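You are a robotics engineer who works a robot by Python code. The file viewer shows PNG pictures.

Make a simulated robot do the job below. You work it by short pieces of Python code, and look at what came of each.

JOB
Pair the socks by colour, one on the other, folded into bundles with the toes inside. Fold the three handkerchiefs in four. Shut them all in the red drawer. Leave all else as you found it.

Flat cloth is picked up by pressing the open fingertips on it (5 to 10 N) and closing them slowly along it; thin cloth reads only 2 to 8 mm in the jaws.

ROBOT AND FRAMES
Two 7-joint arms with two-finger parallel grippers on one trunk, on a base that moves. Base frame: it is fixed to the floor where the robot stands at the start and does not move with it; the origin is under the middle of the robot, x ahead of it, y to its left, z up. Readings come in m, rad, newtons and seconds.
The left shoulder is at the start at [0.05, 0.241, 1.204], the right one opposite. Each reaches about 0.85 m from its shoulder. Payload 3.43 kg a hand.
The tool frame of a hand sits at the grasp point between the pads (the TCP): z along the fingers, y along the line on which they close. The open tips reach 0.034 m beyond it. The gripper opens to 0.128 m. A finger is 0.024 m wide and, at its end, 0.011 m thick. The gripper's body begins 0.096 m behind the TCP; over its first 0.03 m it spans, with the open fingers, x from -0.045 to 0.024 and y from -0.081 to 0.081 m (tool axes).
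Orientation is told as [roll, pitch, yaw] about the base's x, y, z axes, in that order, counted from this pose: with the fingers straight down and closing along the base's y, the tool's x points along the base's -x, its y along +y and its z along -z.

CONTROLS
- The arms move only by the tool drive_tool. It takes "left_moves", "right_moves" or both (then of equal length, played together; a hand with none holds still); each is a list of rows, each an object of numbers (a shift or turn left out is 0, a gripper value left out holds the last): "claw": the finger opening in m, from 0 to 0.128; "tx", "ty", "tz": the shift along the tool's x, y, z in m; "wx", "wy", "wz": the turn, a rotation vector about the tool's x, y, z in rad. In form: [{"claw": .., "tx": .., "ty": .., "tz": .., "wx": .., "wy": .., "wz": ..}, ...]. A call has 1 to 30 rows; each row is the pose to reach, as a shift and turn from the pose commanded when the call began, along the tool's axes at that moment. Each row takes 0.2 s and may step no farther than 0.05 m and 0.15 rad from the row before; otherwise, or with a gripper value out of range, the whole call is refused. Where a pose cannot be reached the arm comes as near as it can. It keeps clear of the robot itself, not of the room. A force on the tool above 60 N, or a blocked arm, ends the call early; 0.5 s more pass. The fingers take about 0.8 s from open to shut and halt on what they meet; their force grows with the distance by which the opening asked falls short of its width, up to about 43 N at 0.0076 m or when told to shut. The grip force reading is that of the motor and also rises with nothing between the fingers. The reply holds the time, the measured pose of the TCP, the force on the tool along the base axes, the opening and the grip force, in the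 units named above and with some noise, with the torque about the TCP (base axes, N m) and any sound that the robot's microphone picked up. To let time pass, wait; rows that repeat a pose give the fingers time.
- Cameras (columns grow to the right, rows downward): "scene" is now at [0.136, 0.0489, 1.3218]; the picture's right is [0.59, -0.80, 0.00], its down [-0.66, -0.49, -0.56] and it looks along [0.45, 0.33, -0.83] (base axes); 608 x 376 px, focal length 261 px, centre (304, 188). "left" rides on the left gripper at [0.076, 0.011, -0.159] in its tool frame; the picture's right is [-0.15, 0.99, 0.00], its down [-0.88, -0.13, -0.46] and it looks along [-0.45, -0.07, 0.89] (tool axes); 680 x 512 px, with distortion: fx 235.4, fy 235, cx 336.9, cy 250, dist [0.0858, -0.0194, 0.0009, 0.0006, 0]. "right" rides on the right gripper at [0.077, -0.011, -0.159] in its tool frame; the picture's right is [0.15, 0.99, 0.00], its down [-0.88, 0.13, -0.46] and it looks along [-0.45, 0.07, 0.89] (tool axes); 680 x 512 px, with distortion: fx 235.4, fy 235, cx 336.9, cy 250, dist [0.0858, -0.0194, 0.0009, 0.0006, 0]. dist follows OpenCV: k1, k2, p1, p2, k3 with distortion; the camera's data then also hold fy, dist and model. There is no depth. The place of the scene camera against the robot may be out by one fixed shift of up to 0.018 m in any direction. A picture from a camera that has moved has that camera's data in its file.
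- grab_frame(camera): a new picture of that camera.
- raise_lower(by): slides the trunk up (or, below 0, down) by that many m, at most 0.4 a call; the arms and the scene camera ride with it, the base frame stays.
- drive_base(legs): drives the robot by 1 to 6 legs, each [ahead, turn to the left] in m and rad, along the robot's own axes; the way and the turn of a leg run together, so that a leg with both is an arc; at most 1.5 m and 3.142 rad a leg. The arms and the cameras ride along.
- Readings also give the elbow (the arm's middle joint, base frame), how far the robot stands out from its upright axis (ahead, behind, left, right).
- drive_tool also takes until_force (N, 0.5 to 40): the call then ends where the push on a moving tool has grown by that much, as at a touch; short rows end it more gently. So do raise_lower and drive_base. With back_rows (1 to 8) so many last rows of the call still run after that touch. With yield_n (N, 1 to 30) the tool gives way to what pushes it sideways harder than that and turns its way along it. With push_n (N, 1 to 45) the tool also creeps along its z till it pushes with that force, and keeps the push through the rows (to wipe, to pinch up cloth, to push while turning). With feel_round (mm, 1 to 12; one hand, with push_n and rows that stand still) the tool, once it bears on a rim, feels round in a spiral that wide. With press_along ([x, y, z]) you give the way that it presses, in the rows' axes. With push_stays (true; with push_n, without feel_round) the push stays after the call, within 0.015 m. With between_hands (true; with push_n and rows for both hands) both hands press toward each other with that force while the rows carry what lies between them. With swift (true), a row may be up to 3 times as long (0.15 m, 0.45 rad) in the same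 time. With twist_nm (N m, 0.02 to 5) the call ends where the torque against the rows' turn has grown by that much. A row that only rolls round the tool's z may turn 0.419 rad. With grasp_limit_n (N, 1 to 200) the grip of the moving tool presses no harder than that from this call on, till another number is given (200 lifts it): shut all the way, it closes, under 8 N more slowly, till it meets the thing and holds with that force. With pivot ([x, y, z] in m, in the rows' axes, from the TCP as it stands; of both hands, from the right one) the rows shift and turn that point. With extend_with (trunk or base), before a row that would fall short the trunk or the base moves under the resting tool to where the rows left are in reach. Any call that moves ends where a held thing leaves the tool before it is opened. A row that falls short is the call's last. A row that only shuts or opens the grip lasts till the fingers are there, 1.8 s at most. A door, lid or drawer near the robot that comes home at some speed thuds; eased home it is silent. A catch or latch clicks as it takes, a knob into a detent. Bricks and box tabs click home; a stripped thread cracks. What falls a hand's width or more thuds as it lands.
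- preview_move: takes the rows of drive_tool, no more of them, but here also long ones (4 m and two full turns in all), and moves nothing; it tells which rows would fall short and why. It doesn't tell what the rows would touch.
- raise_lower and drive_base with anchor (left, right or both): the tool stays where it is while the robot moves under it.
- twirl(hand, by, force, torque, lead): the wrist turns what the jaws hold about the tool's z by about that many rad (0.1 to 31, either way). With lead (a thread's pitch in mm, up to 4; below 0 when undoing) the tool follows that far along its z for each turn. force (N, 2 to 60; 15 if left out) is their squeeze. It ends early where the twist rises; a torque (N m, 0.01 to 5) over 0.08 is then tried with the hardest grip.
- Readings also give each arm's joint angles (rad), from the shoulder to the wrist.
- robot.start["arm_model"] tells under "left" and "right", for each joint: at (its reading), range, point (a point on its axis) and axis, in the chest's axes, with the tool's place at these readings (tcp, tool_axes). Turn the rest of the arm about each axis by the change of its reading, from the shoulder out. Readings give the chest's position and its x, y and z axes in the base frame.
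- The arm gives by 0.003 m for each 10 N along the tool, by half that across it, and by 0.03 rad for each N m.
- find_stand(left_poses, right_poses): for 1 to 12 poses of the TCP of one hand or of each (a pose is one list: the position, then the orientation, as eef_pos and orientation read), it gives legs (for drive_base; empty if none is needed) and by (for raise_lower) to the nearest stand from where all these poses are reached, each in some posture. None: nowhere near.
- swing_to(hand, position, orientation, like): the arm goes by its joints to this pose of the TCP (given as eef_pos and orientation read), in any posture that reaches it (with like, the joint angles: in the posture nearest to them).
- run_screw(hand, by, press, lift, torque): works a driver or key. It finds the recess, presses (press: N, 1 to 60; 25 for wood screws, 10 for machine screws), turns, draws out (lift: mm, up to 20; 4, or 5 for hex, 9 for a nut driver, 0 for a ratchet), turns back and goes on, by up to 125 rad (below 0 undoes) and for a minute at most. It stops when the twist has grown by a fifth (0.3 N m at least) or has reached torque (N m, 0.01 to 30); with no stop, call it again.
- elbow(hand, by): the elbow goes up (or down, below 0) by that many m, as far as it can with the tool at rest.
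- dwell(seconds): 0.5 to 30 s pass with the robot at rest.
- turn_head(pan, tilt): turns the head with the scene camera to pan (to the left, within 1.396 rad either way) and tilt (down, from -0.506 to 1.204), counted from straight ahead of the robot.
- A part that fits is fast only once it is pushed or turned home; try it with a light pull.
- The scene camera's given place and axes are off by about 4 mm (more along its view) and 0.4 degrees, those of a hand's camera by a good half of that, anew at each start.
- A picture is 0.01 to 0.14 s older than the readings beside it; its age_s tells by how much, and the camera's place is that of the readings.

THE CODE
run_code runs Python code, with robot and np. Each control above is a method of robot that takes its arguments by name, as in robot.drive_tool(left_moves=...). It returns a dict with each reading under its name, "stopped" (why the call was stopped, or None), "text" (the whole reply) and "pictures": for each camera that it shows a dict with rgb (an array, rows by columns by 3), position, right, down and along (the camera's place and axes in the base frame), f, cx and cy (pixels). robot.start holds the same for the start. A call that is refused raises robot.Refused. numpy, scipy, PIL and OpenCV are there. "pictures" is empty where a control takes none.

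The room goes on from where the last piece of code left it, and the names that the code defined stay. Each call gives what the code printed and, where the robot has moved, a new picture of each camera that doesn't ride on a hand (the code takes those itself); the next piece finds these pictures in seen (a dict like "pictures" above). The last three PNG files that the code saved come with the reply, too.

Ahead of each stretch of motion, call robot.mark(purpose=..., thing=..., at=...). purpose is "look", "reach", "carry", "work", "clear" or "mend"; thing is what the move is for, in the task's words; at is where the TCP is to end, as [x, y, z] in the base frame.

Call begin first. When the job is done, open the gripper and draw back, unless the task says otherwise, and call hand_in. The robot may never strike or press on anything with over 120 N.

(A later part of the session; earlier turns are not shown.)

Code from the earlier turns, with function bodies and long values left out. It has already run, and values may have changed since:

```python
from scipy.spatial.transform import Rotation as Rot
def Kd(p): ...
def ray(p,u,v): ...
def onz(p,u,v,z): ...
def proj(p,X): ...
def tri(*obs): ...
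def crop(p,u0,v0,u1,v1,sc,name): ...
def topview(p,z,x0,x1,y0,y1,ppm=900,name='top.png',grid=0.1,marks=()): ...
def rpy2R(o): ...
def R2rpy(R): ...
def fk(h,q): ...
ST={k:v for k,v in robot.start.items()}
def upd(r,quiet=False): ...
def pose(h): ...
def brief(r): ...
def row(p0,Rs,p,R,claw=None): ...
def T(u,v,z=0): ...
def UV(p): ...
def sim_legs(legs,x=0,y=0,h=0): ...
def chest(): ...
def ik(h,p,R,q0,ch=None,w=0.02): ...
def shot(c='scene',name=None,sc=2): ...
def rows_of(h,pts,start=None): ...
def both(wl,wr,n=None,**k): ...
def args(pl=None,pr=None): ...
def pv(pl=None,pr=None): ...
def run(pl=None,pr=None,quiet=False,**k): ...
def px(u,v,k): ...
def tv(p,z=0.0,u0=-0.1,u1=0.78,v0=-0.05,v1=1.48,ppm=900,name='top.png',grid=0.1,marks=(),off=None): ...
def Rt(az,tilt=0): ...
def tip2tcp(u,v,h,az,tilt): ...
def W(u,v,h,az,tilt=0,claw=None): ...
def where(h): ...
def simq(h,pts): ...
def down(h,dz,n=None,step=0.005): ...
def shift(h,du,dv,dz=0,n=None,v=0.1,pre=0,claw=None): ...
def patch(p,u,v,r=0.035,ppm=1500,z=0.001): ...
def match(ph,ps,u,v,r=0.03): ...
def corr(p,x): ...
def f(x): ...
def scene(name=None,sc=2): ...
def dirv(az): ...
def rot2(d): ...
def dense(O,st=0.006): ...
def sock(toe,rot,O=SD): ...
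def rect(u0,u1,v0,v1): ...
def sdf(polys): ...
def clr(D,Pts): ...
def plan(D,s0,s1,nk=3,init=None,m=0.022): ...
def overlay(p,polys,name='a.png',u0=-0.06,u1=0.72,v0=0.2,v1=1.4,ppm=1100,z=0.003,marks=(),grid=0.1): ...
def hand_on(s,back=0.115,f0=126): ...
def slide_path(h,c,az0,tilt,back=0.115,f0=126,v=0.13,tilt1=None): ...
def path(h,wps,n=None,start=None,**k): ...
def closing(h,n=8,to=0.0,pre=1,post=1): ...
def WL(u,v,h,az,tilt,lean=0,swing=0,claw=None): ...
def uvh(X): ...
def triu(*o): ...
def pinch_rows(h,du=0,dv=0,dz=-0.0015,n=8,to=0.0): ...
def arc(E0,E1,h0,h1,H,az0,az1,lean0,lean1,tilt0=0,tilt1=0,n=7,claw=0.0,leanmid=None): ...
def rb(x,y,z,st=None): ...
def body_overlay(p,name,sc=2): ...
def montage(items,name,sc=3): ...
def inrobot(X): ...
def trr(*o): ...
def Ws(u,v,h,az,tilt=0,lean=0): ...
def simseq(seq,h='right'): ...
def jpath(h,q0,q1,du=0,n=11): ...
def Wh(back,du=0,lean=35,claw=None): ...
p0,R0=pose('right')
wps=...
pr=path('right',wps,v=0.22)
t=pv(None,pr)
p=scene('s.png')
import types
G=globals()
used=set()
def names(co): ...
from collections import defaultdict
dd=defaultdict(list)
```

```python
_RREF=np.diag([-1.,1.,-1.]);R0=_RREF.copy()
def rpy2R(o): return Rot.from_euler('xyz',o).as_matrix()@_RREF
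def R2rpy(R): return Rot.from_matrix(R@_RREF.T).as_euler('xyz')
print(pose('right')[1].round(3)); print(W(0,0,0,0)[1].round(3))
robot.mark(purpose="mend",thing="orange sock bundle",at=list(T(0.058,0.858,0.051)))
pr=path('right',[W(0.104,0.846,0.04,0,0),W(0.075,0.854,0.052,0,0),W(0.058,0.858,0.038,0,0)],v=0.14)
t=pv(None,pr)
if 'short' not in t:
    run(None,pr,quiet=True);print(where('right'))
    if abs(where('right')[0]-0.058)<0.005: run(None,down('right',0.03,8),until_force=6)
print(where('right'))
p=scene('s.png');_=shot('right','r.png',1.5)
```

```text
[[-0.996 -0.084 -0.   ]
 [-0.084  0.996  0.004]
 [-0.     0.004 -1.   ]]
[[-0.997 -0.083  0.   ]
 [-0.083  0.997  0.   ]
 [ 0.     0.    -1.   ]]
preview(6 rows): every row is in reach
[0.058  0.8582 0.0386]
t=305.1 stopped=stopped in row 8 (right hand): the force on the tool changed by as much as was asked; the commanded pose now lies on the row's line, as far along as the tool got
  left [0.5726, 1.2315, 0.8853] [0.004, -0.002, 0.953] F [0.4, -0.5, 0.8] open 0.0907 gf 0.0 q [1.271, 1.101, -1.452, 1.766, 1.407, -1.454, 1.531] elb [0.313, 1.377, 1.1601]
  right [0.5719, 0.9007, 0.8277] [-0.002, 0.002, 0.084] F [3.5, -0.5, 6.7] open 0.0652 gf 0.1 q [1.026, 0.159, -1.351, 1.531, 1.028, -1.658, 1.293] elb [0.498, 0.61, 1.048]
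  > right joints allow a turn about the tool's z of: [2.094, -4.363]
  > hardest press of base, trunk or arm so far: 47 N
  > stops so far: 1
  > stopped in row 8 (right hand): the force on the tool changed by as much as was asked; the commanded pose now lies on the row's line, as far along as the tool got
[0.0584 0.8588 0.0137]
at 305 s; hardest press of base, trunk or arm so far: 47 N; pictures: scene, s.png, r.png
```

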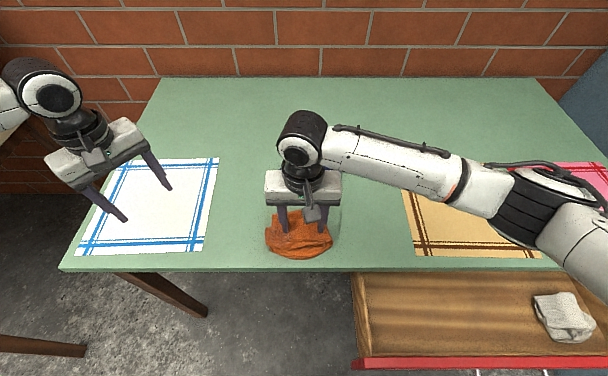

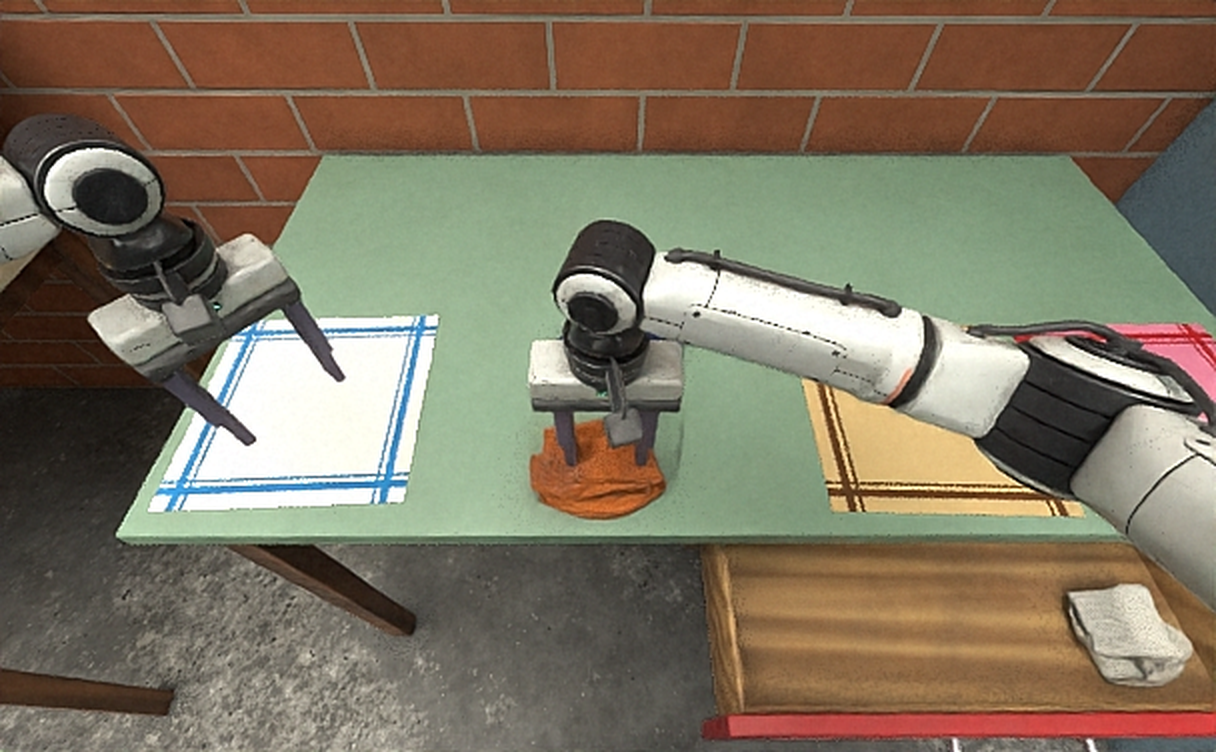

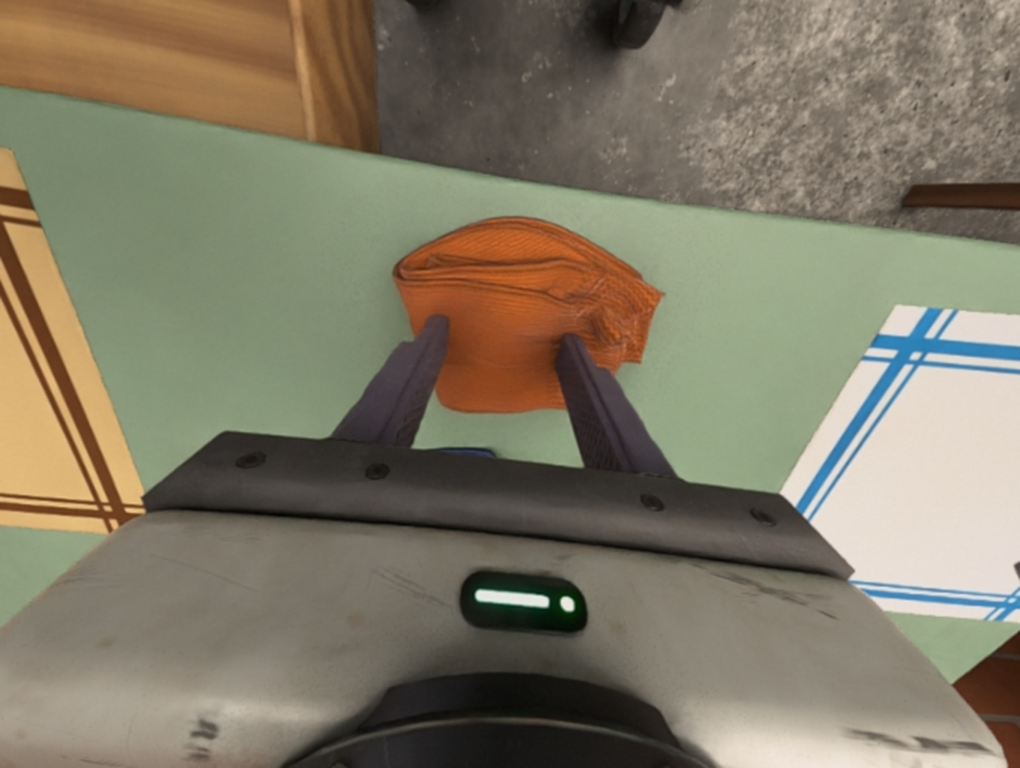

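```python
robot.mark(purpose="reach",thing="orange sock bundle",at=list(T(0.058,0.858,0.047)))
run(None,pinch_rows('right',0,0,-0.0015,10)[1:])
print(where('right'))
p=scene('s.png');_=shot('right','r.png',1.5)
```

```text
t=309.4 stopped=None
  left [0.5726, 1.2316, 0.8855] [0.004, -0.002, 0.953] F [0.5, -0.5, 0.8] open 0.0907 gf 0.0 q [1.271, 1.101, -1.452, 1.766, 1.407, -1.454, 1.531] elb [0.313, 1.377, 1.1601]
  right [0.5716, 0.9008, 0.8274] [-0.002, -0.002, 0.08] F [2.7, -1.3, 10.8] open 0.013 gf 43.1 q [1.023, 0.159, -1.351, 1.534, 1.023, -1.658, 1.299] elb [0.498, 0.61, 1.048]
  > right joints allow a turn about the tool's z of: [2.094, -4.363]
  > hardest press of base, trunk or arm so far: 47 N
  > stops so far: 1
[0.0579 0.8589 0.0134]
at 310 s; hardest press of base, trunk or arm so far: 47 N; pictures: scene, s.png, r.png
```

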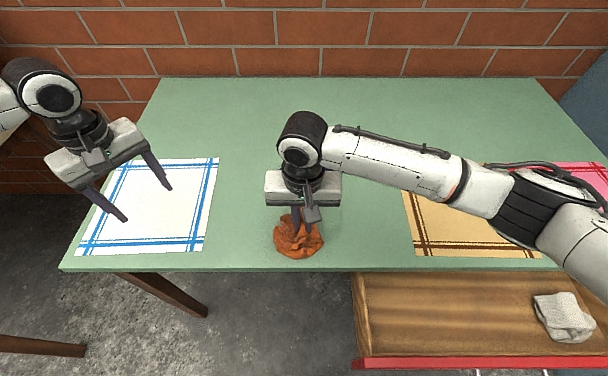

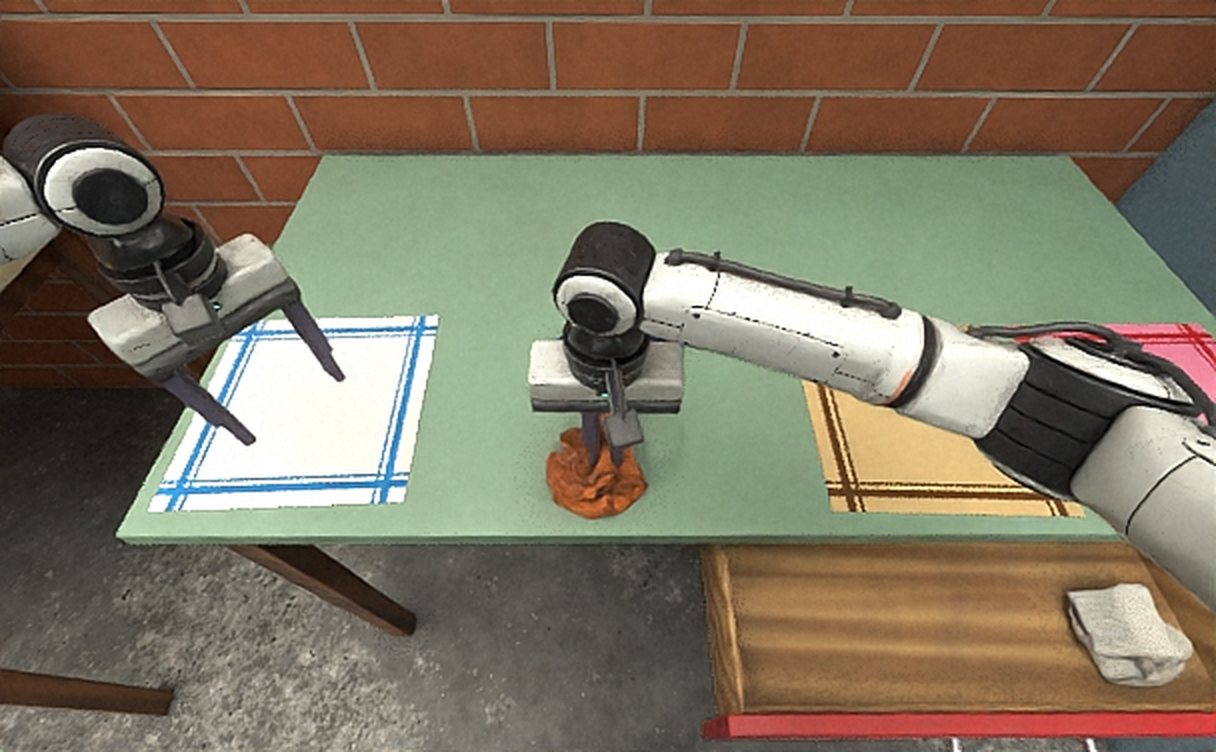

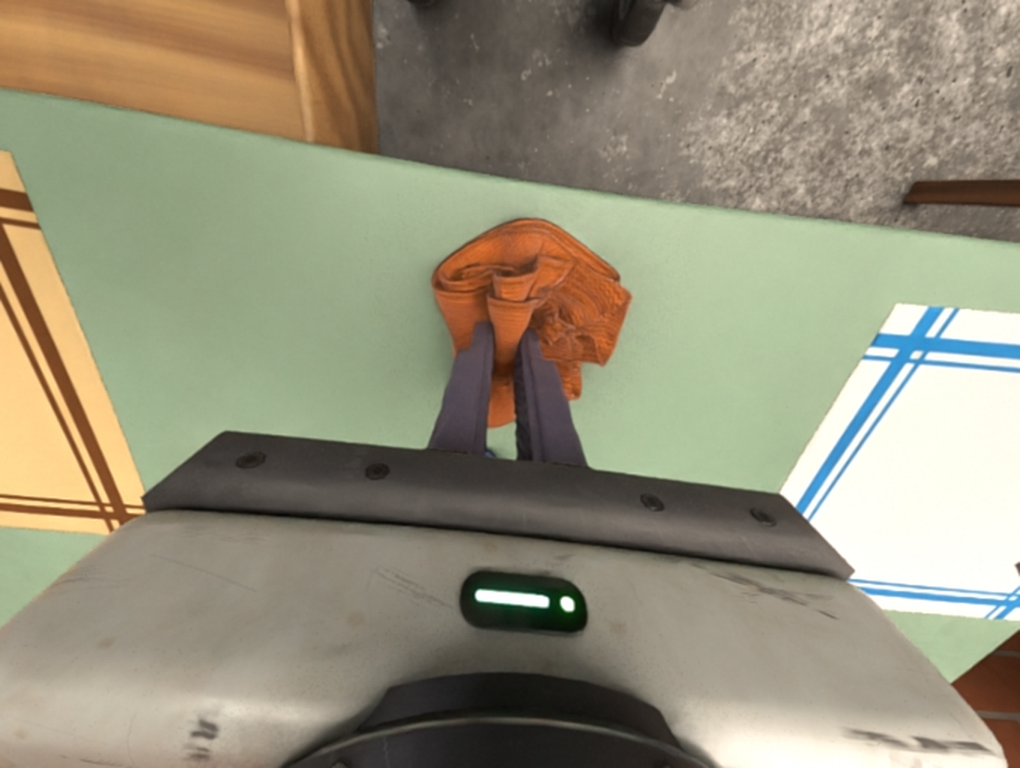

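```python
robot.mark(purpose="carry",thing="orange sock bundle",at=list(T(-0.085,0.39,-0.118)))
pr=path('right',[W(0.056,0.857,0.06,0,0),W(0.045,0.84,0.11,0,0)],v=0.12)
pv(None,pr);run(None,pr)
p=scene('s.png');_=shot('right','r.png',1.5)
crop(p,250,170,370,290,7,'c.png')
```

```text
preview(7 rows): every row is in reach
t=312.3 stopped=None
  left [0.5729, 1.2317, 0.8852] [0.004, -0.002, 0.953] F [1.1, 0.0, 0.8] open 0.0907 gf 0.0 q [1.271, 1.101, -1.452, 1.766, 1.407, -1.454, 1.529] elb [0.313, 1.377, 1.161]
  right [0.5611, 0.8797, 0.922] [0.0, 0.005, 0.08] F [1.2, -0.5, 0.3] open 0.0126 gf 42.9 q [1.232, 0.244, -1.339, 1.726, 1.267, -1.761, 1.422] elb [0.523, 0.586, 1.108]
  > right joints allow a turn about the tool's z of: [1.571, -4.363]
  > hardest press of base, trunk or arm so far: 47 N
  > stops so far: 1
at 312 s; hardest press of base, trunk or arm so far: 47 N; pictures: scene, s.png, r.png, c.png
```

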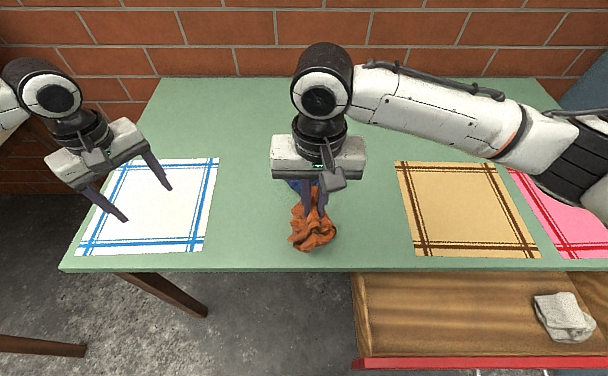

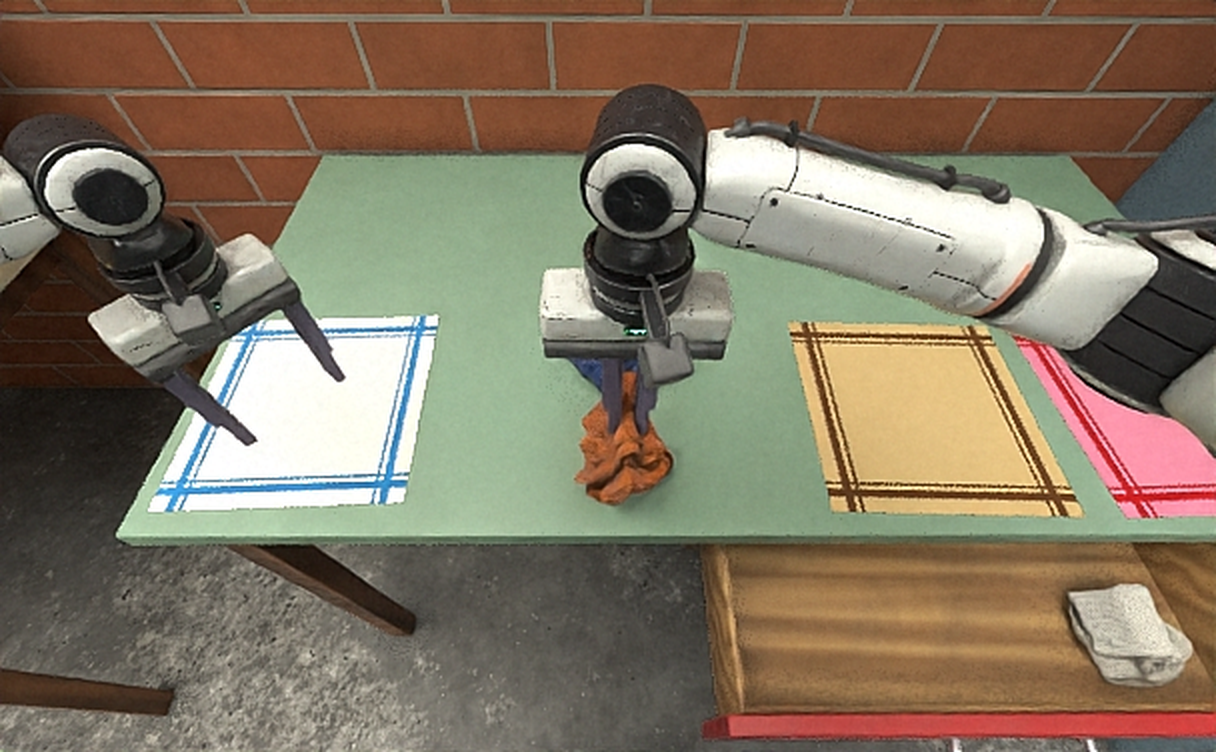

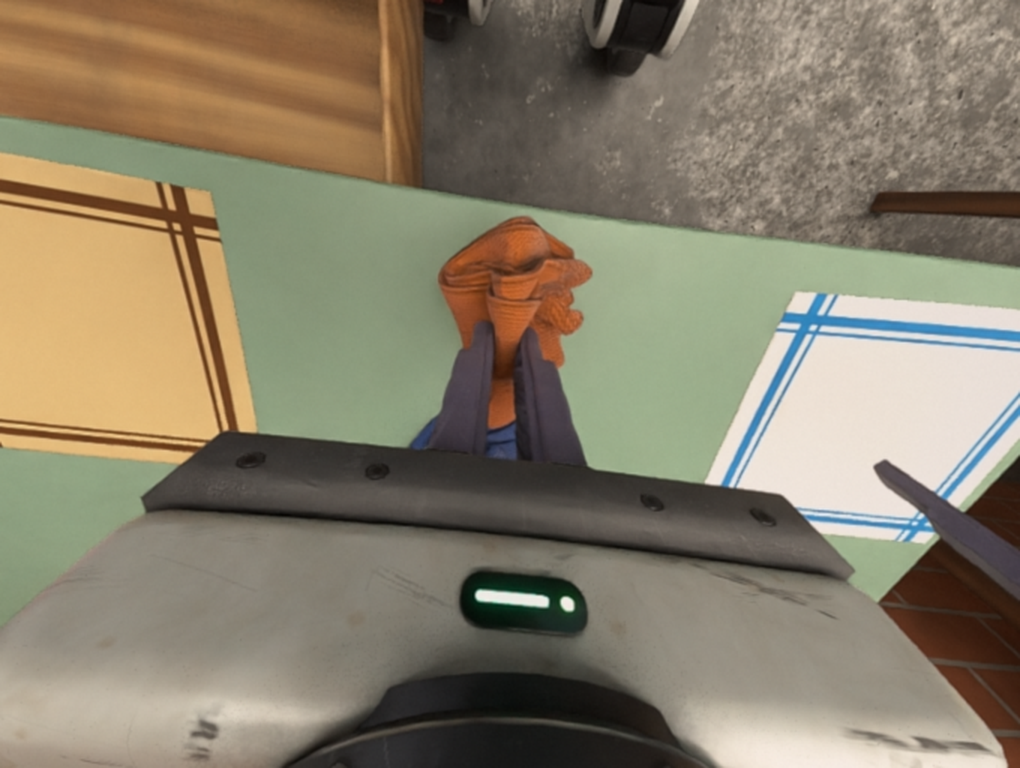

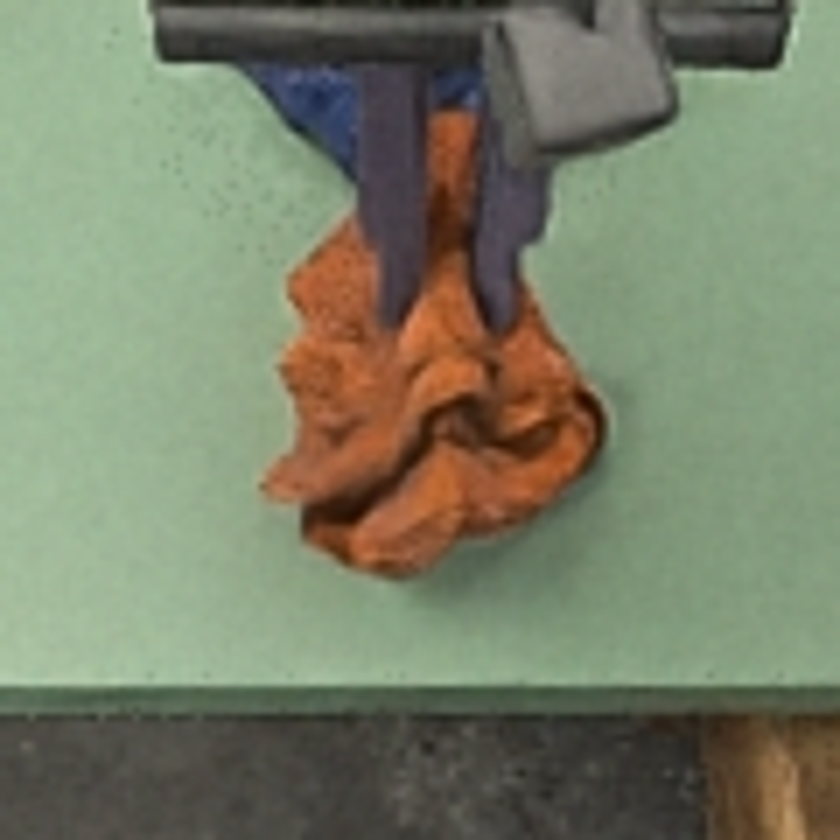

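```python
wps=[W(0.0,0.71,0.118,0,0),W(-0.048,0.565,0.11,0,0),W(-0.085,0.455,0.075,0,0),W(-0.089,0.385,-0.02,0,0),W(-0.086,0.378,-0.118,0,0)]
pr=path('right',wps,v=0.19)
t=pv(None,pr)
if 'short' not in t:
    run(None,pr,quiet=True);print(where('right'))
    shot('right','r0.png',1.2)
    run(None,path('right',[W(-0.084,0.378,-0.165,0,0)],n=10,ease=False),until_force=6)
print(where('right'))
p=scene('s.png');_=shot('right','r.png',1.5)
```

```text
preview(19 rows): every row is in reach
[-0.0844  0.377  -0.1191]
t=319.3 stopped=stopped in row 10 (right hand): the force on the tool changed by as much as was asked; the commanded pose now lies on the row's line, as far along as the tool got
  left [0.5726, 1.2319, 0.8851] [0.004, -0.002, 0.953] F [1.0, 0.2, 0.9] open 0.0907 gf 0.1 q [1.271, 1.101, -1.452, 1.766, 1.407, -1.454, 1.531] elb [0.313, 1.377, 1.16]
  right [0.471, 0.4099, 0.6577] [0.0, 0.0, 0.082] F [0.6, -1.7, 5.2] open 0.0126 gf 42.9 q [0.698, 1.34, -1.665, 1.642, 1.183, -0.663, 0.511] elb [0.313, 0.325, 1.134]
  > right joints allow a turn about the tool's z of: [2.443, -3.491]
  > hardest press of base, trunk or arm so far: 47 N
  > stops so far: 1
  > stopped in row 10 (right hand): the force on the tool changed by as much as was asked; the commanded pose now lies on the row's line, as far along as the tool got
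[-0.0829  0.3781 -0.1563]
at 319 s; hardest press of base, trunk or arm so far: 47 N; pictures: scene, r0.png, s.png, r.png
```

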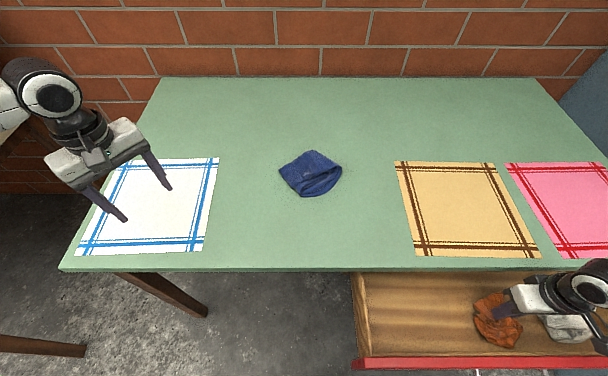

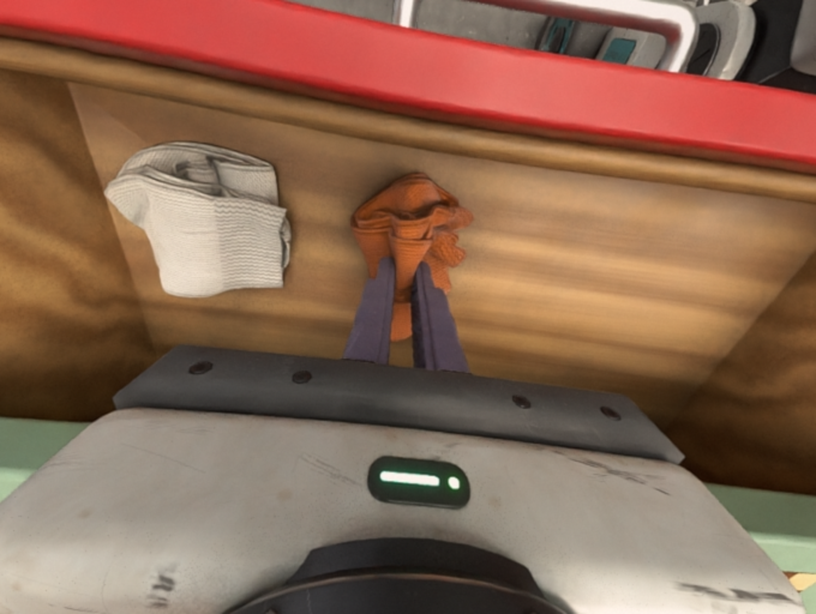

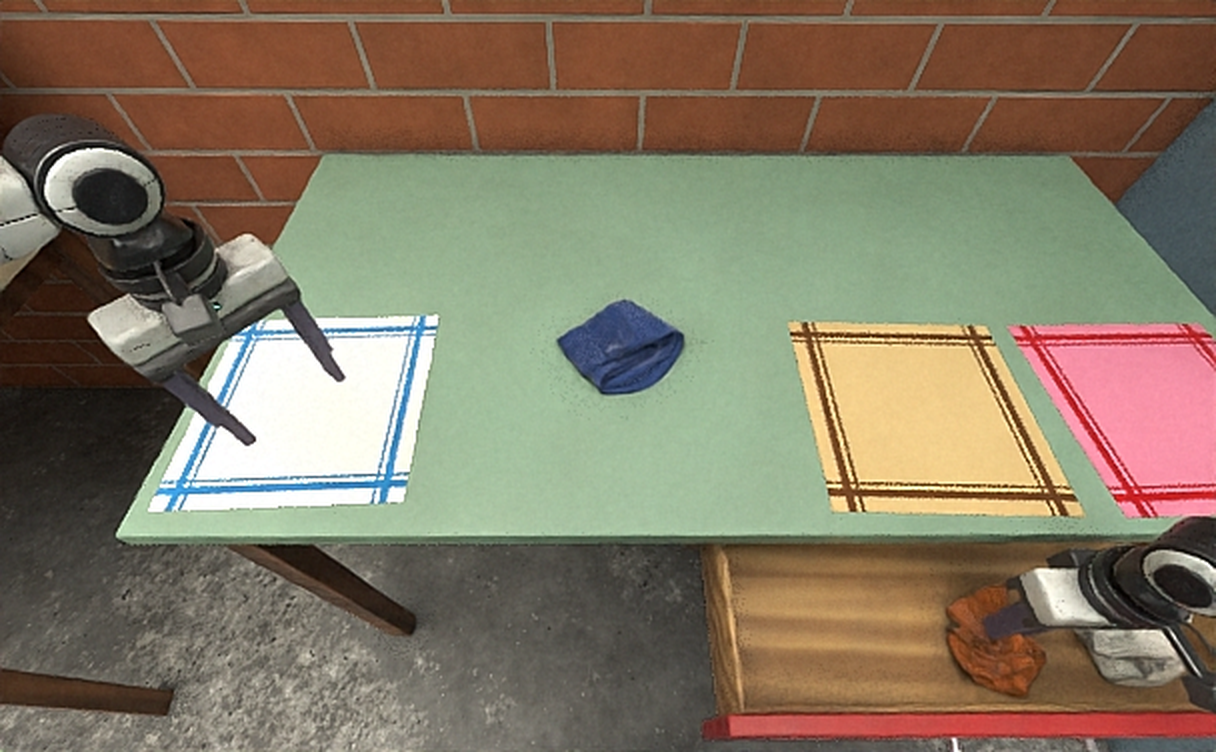

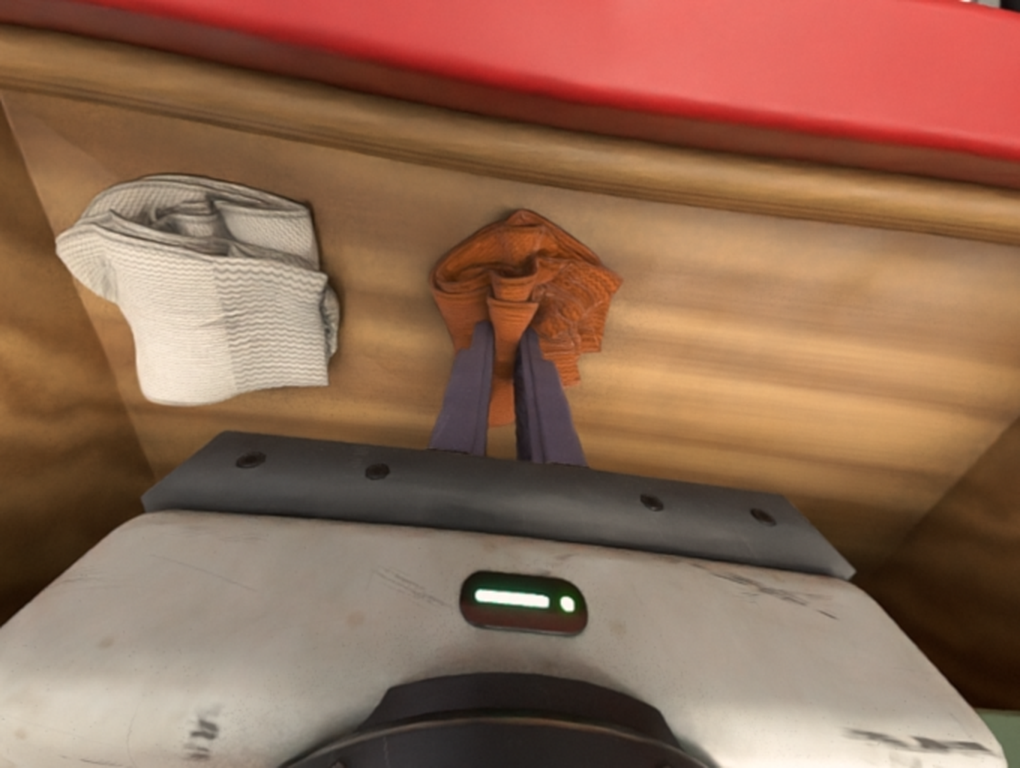

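```python
def release_rows(h,to,n=5,dz=-0.0005):
    p_,R_=pose(h);c_=ST[h+'_opening']
    return [(p_+[0,0,dz],R_,c_+(to-c_)*(i+1)/n) for i in range(n)]+[(p_+[0,0,dz],R_,to)]
robot.mark(purpose="clear",thing="orange sock bundle",at=list(T(-0.086,0.40,0.0)))
pr=release_rows('right',0.064)
pr+=path('right',[W(-0.084,0.378,-0.11,0,0,0.064),W(-0.086,0.40,-0.03,0,0,0.064)],v=0.16,start=pr[-1][:2],claw0=0.064)
run(None,pr)
p=scene('s.png');_=shot('right','r.png',1.5)
```

```text
t=333.7 stopped=None
  left [0.5729, 1.2316, 0.8853] [0.004, -0.002, 0.953] F [1.1, 0.1, 0.9] open 0.0907 gf 0.0 q [1.271, 1.101, -1.452, 1.766, 1.407, -1.454, 1.531] elb [0.313, 1.377, 1.16]
  right [0.4651, 0.4319, 0.783] [-0.002, -0.004, 0.082] F [1.6, -0.1, 0.8] open 0.0644 gf 0.0 q [0.806, 1.621, -1.515, 2.049, 1.225, -0.932, 0.553] elb [0.261, 0.307, 1.203]
  > right joints allow a turn about the tool's z of: [2.443, -3.491]
  > hardest press of base, trunk or arm so far: 47 N
  > stops so far: 1
at 334 s; hardest press of base, trunk or arm so far: 47 N; pictures: scene, s.png, r.png
```

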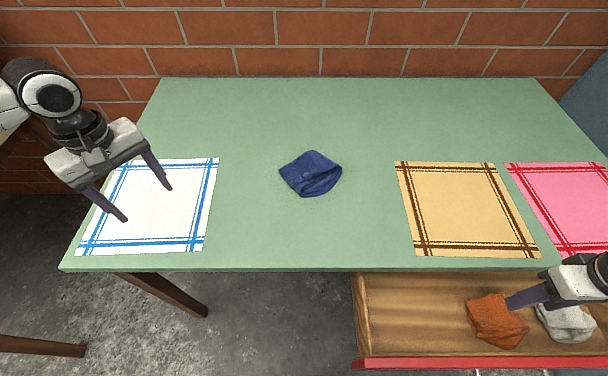

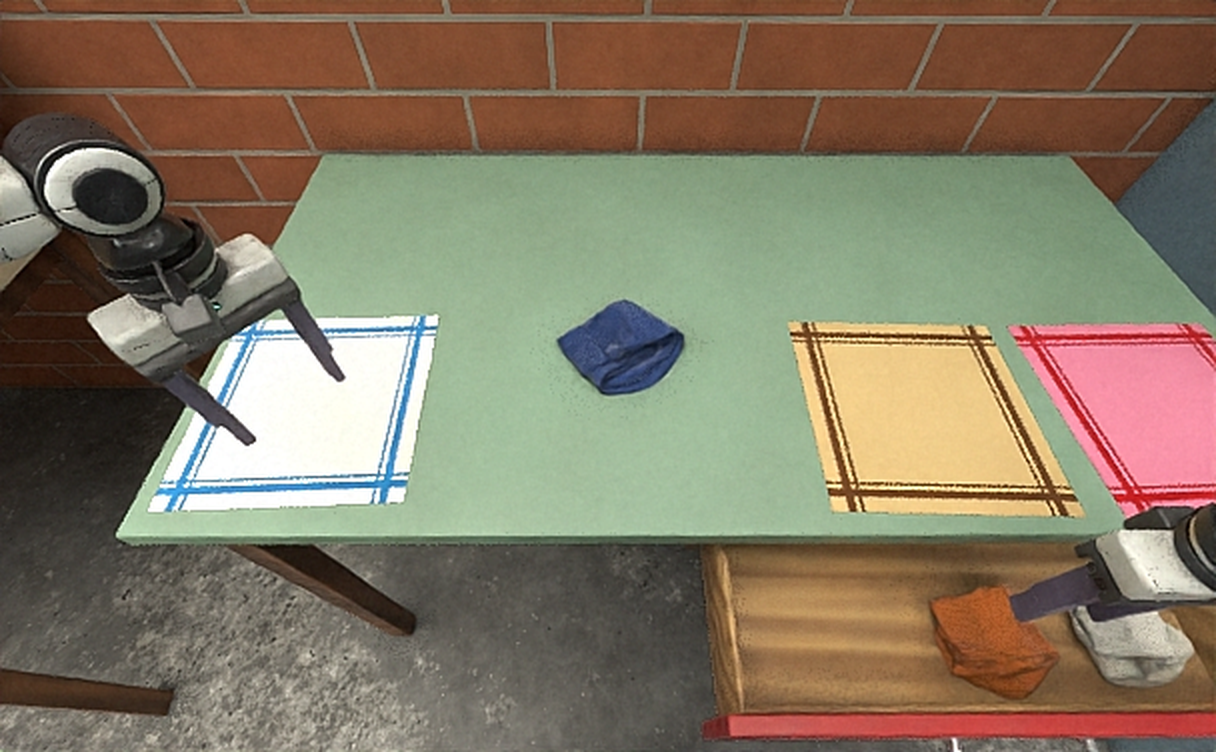

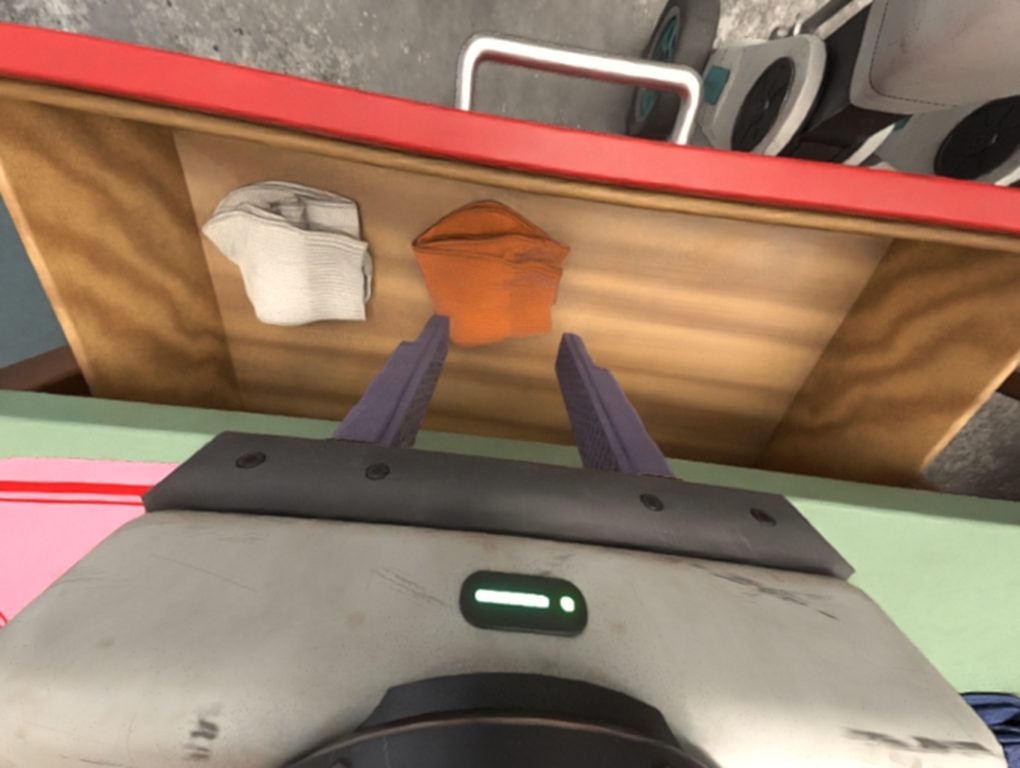

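```python
robot.mark(purpose="reach",thing="blue sock bundle",at=list(T(0.226,0.842,0.05)))
for tl in (0,3,6):
    wps=[W(-0.075,0.44,0.04,2,0),W(0.02,0.59,0.075,12,0),W(0.2,0.81,0.072,33,tl),W(0.226,0.842,0.04,35,tl,0.066)]
    pr=path('right',wps,v=0.22)
    t=pv(None,pr+[W(0.226,0.842,0.012,35,tl,0.066)])
    if 'short' not in t: break
print(tl);simq('right',pr)
if 'short' not in t:
    run(None,pr,quiet=True);print(where('right'))
p=scene('s.png');_=shot('right','r.png',1.5)
```

```text
preview(17 rows): every row is in reach
0
right 0 [ 0.82  1.64 -1.5   2.08  1.24 -0.96  0.55] 0.0 0.0 elbow uvz [-0.3   0.29] 1.21
right 4 [ 1.01  1.42 -1.31  2.25  1.32 -1.39  0.73] 0.0 0.0 elbow uvz [-0.25  0.3 ] 1.17
right 8 [ 1.17  0.79 -1.34  1.9   1.29 -1.61  0.77] 0.0 0.0 elbow uvz [-0.09  0.4 ] 1.12
right 12 [ 1.29  0.23 -1.38  1.19  1.27 -1.58  0.41] 0.0 0.0 elbow uvz [-0.01  0.55] 1.12
right 15 [ 1.31 -0.11 -1.41  0.6   1.26 -1.46  0.11] 0.0 0.0 elbow uvz [-0.01  0.66] 1.13
[0.2266 0.842  0.0391]
at 337 s; hardest press of base, trunk or arm so far: 47 N; pictures: scene, s.png, r.png
```

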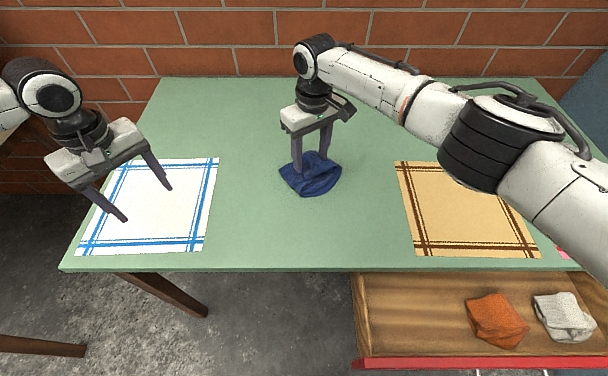

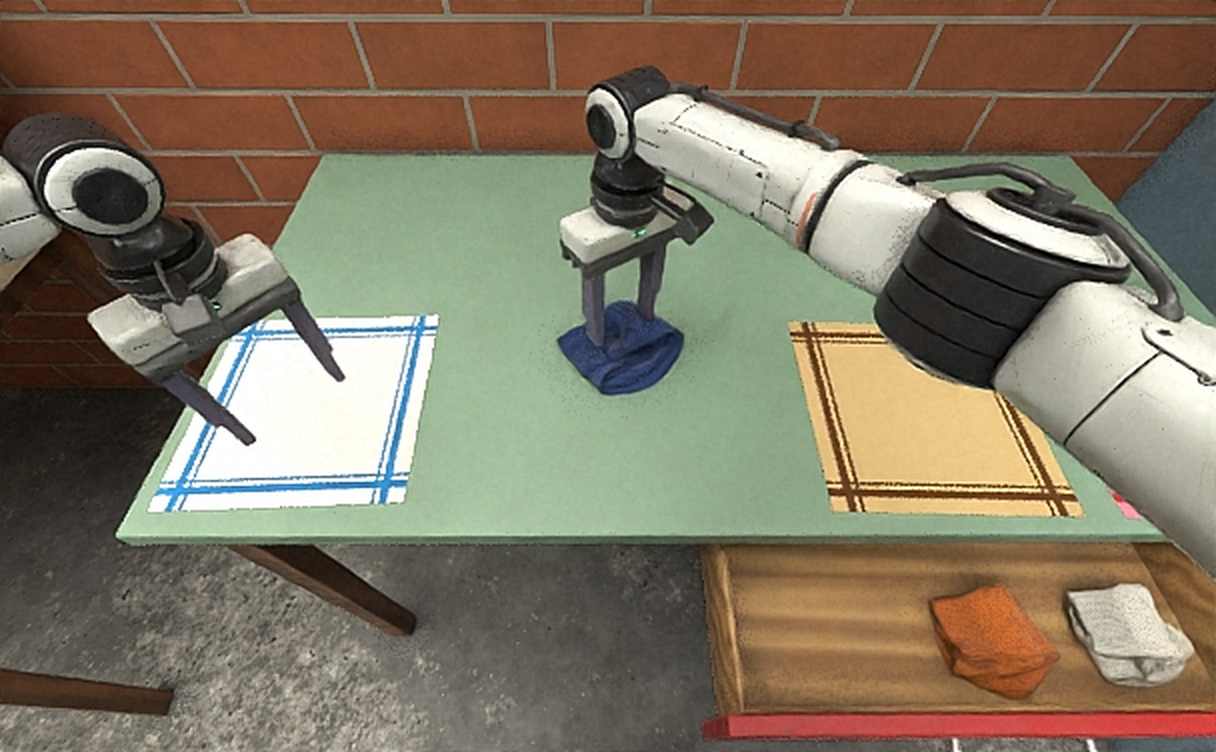

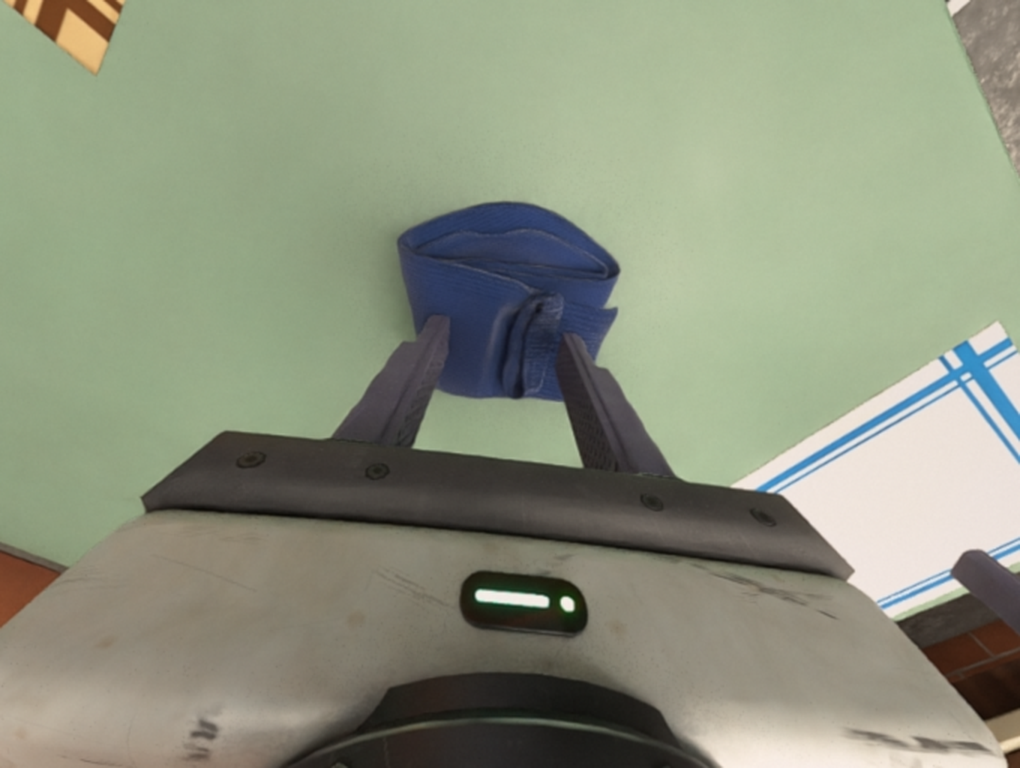

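```python
run(None,down('right',0.032,8),until_force=6)
print(where('right'))
run(None,pinch_rows('right',0,0,-0.002,10)[1:])
print(where('right'))
p=scene('s.png');_=shot('right','r.png',1.5)
```

```text
t=339.6 stopped=stopped in row 8 (right hand): the force on the tool changed by as much as was asked; the commanded pose now lies on the row's line, as far along as the tool got
  left [0.5725, 1.2316, 0.8853] [0.004, -0.002, 0.953] F [0.3, 0.2, 1.0] open 0.0907 gf 0.1 q [1.271, 1.101, -1.452, 1.766, 1.407, -1.454, 1.531] elb [0.313, 1.377, 1.16]
  right [0.7417, 0.897, 0.8304] [0.0, -0.002, 0.689] F [2.1, 0.2, 5.5] open 0.0644 gf 0.0 q [1.267, -0.154, -1.382, 0.51, 1.222, -1.421, 0.061] elb [0.513, 0.709, 1.117]
  > right joints allow a turn about the tool's z of: [2.967, -2.967]
  > hardest press of base, trunk or arm so far: 47 N
  > stops so far: 1
  > stopped in row 8 (right hand): the force on the tool changed by as much as was asked; the commanded pose now lies on the row's line, as far along as the tool got
[0.2271 0.841  0.0164]
t=344.4 stopped=None
  left [0.5727, 1.2316, 0.8854] [0.004, -0.002, 0.953] F [0.3, 0.3, 1.0] open 0.0907 gf 0.1 q [1.271, 1.101, -1.452, 1.766, 1.407, -1.454, 1.531] elb [0.313, 1.377, 1.16]
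  right [0.7418, 0.8972, 0.8288] [-0.003, 0.004, 0.693] F [2.5, -0.6, 8.7] open 0.009 gf 42.6 q [1.267, -0.169, -1.381, 0.483, 1.216, -1.421, 0.049] elb [0.512, 0.713, 1.118]
  > right joints allow a turn about the tool's z of: [2.967, -2.967]
  > hardest press of base, trunk or arm so far: 47 N
  > stops so far: 1
[0.2276 0.8413 0.0148]
at 344 s; hardest press of base, trunk or arm so far: 47 N; pictures: scene, s.png, r.png
```

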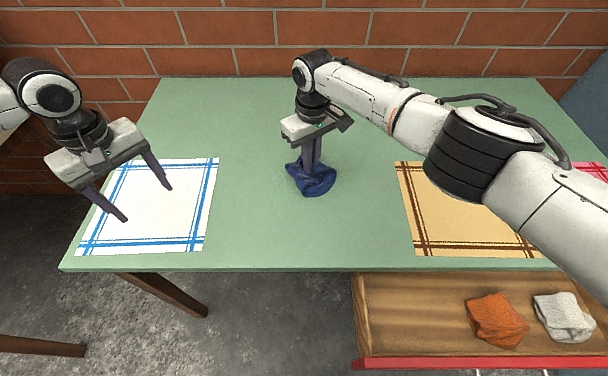

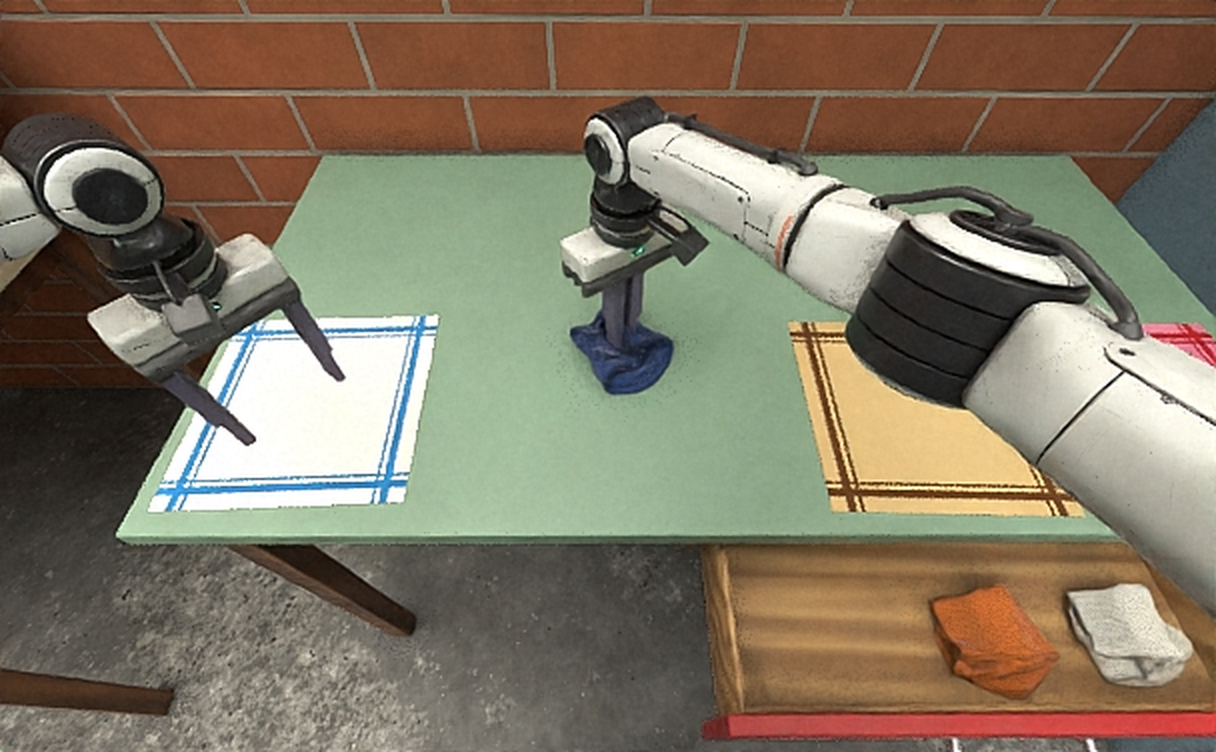

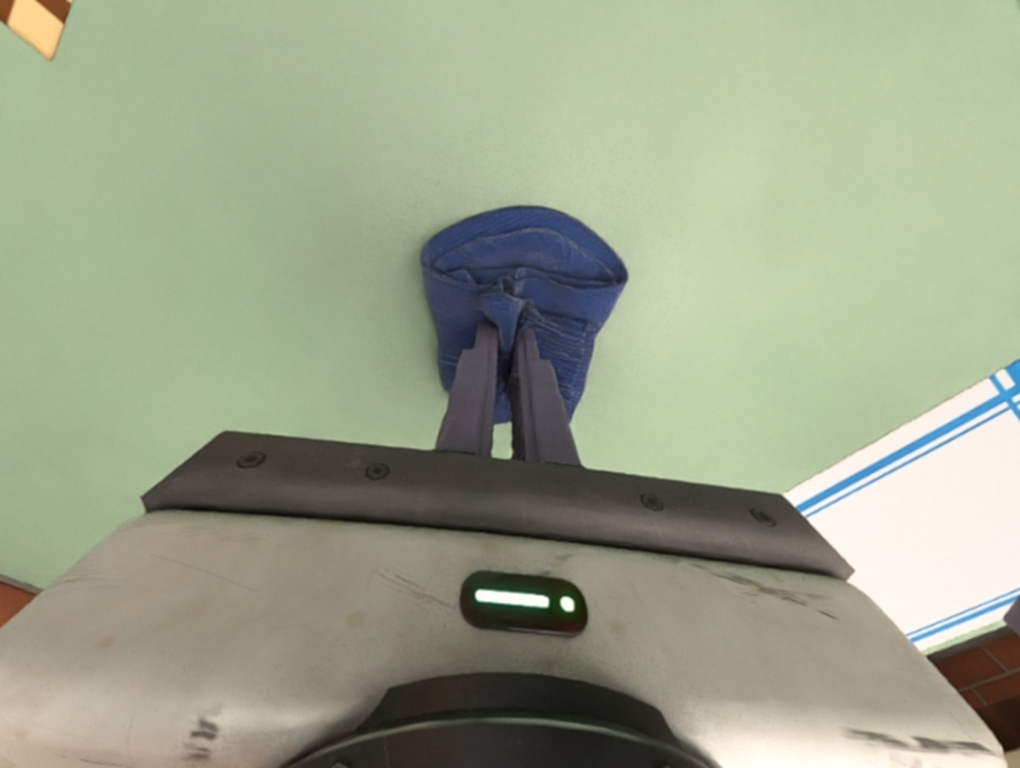

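```python
pa=shot('right');crop(pa,270,120,430,290,6,'c0.png')
robot.mark(purpose="carry",thing="blue sock bundle",at=list(T(-0.085,0.53,-0.12)))
run(None,shift('right',-0.003,-0.002,0.028,n=4))
p=scene();pb=shot('right');crop(pb,270,120,430,290,6,'c1.png');crop(p,270,130,360,210,10,'c.png')
```

```text
t=345.7 stopped=None
  left [0.5729, 1.2318, 0.8853] [0.004, -0.002, 0.953] F [0.2, 0.3, 1.0] open 0.0907 gf 0.1 q [1.271, 1.101, -1.452, 1.766, 1.407, -1.454, 1.531] elb [0.313, 1.377, 1.16]
  right [0.7385, 0.8953, 0.8544] [0.002, 0.005, 0.693] F [2.4, 0.5, 0.9] open 0.009 gf 42.9 q [1.292, -0.105, -1.361, 0.623, 1.218, -1.487, 0.112] elb [0.519, 0.694, 1.124]
  > right joints allow a turn about the tool's z of: [2.967, -3.142]
  > hardest press of base, trunk or arm so far: 47 N
  > stops so far: 1
at 346 s; hardest press of base, trunk or arm so far: 47 N; pictures: scene, c0.png, c1.png, c.png
```

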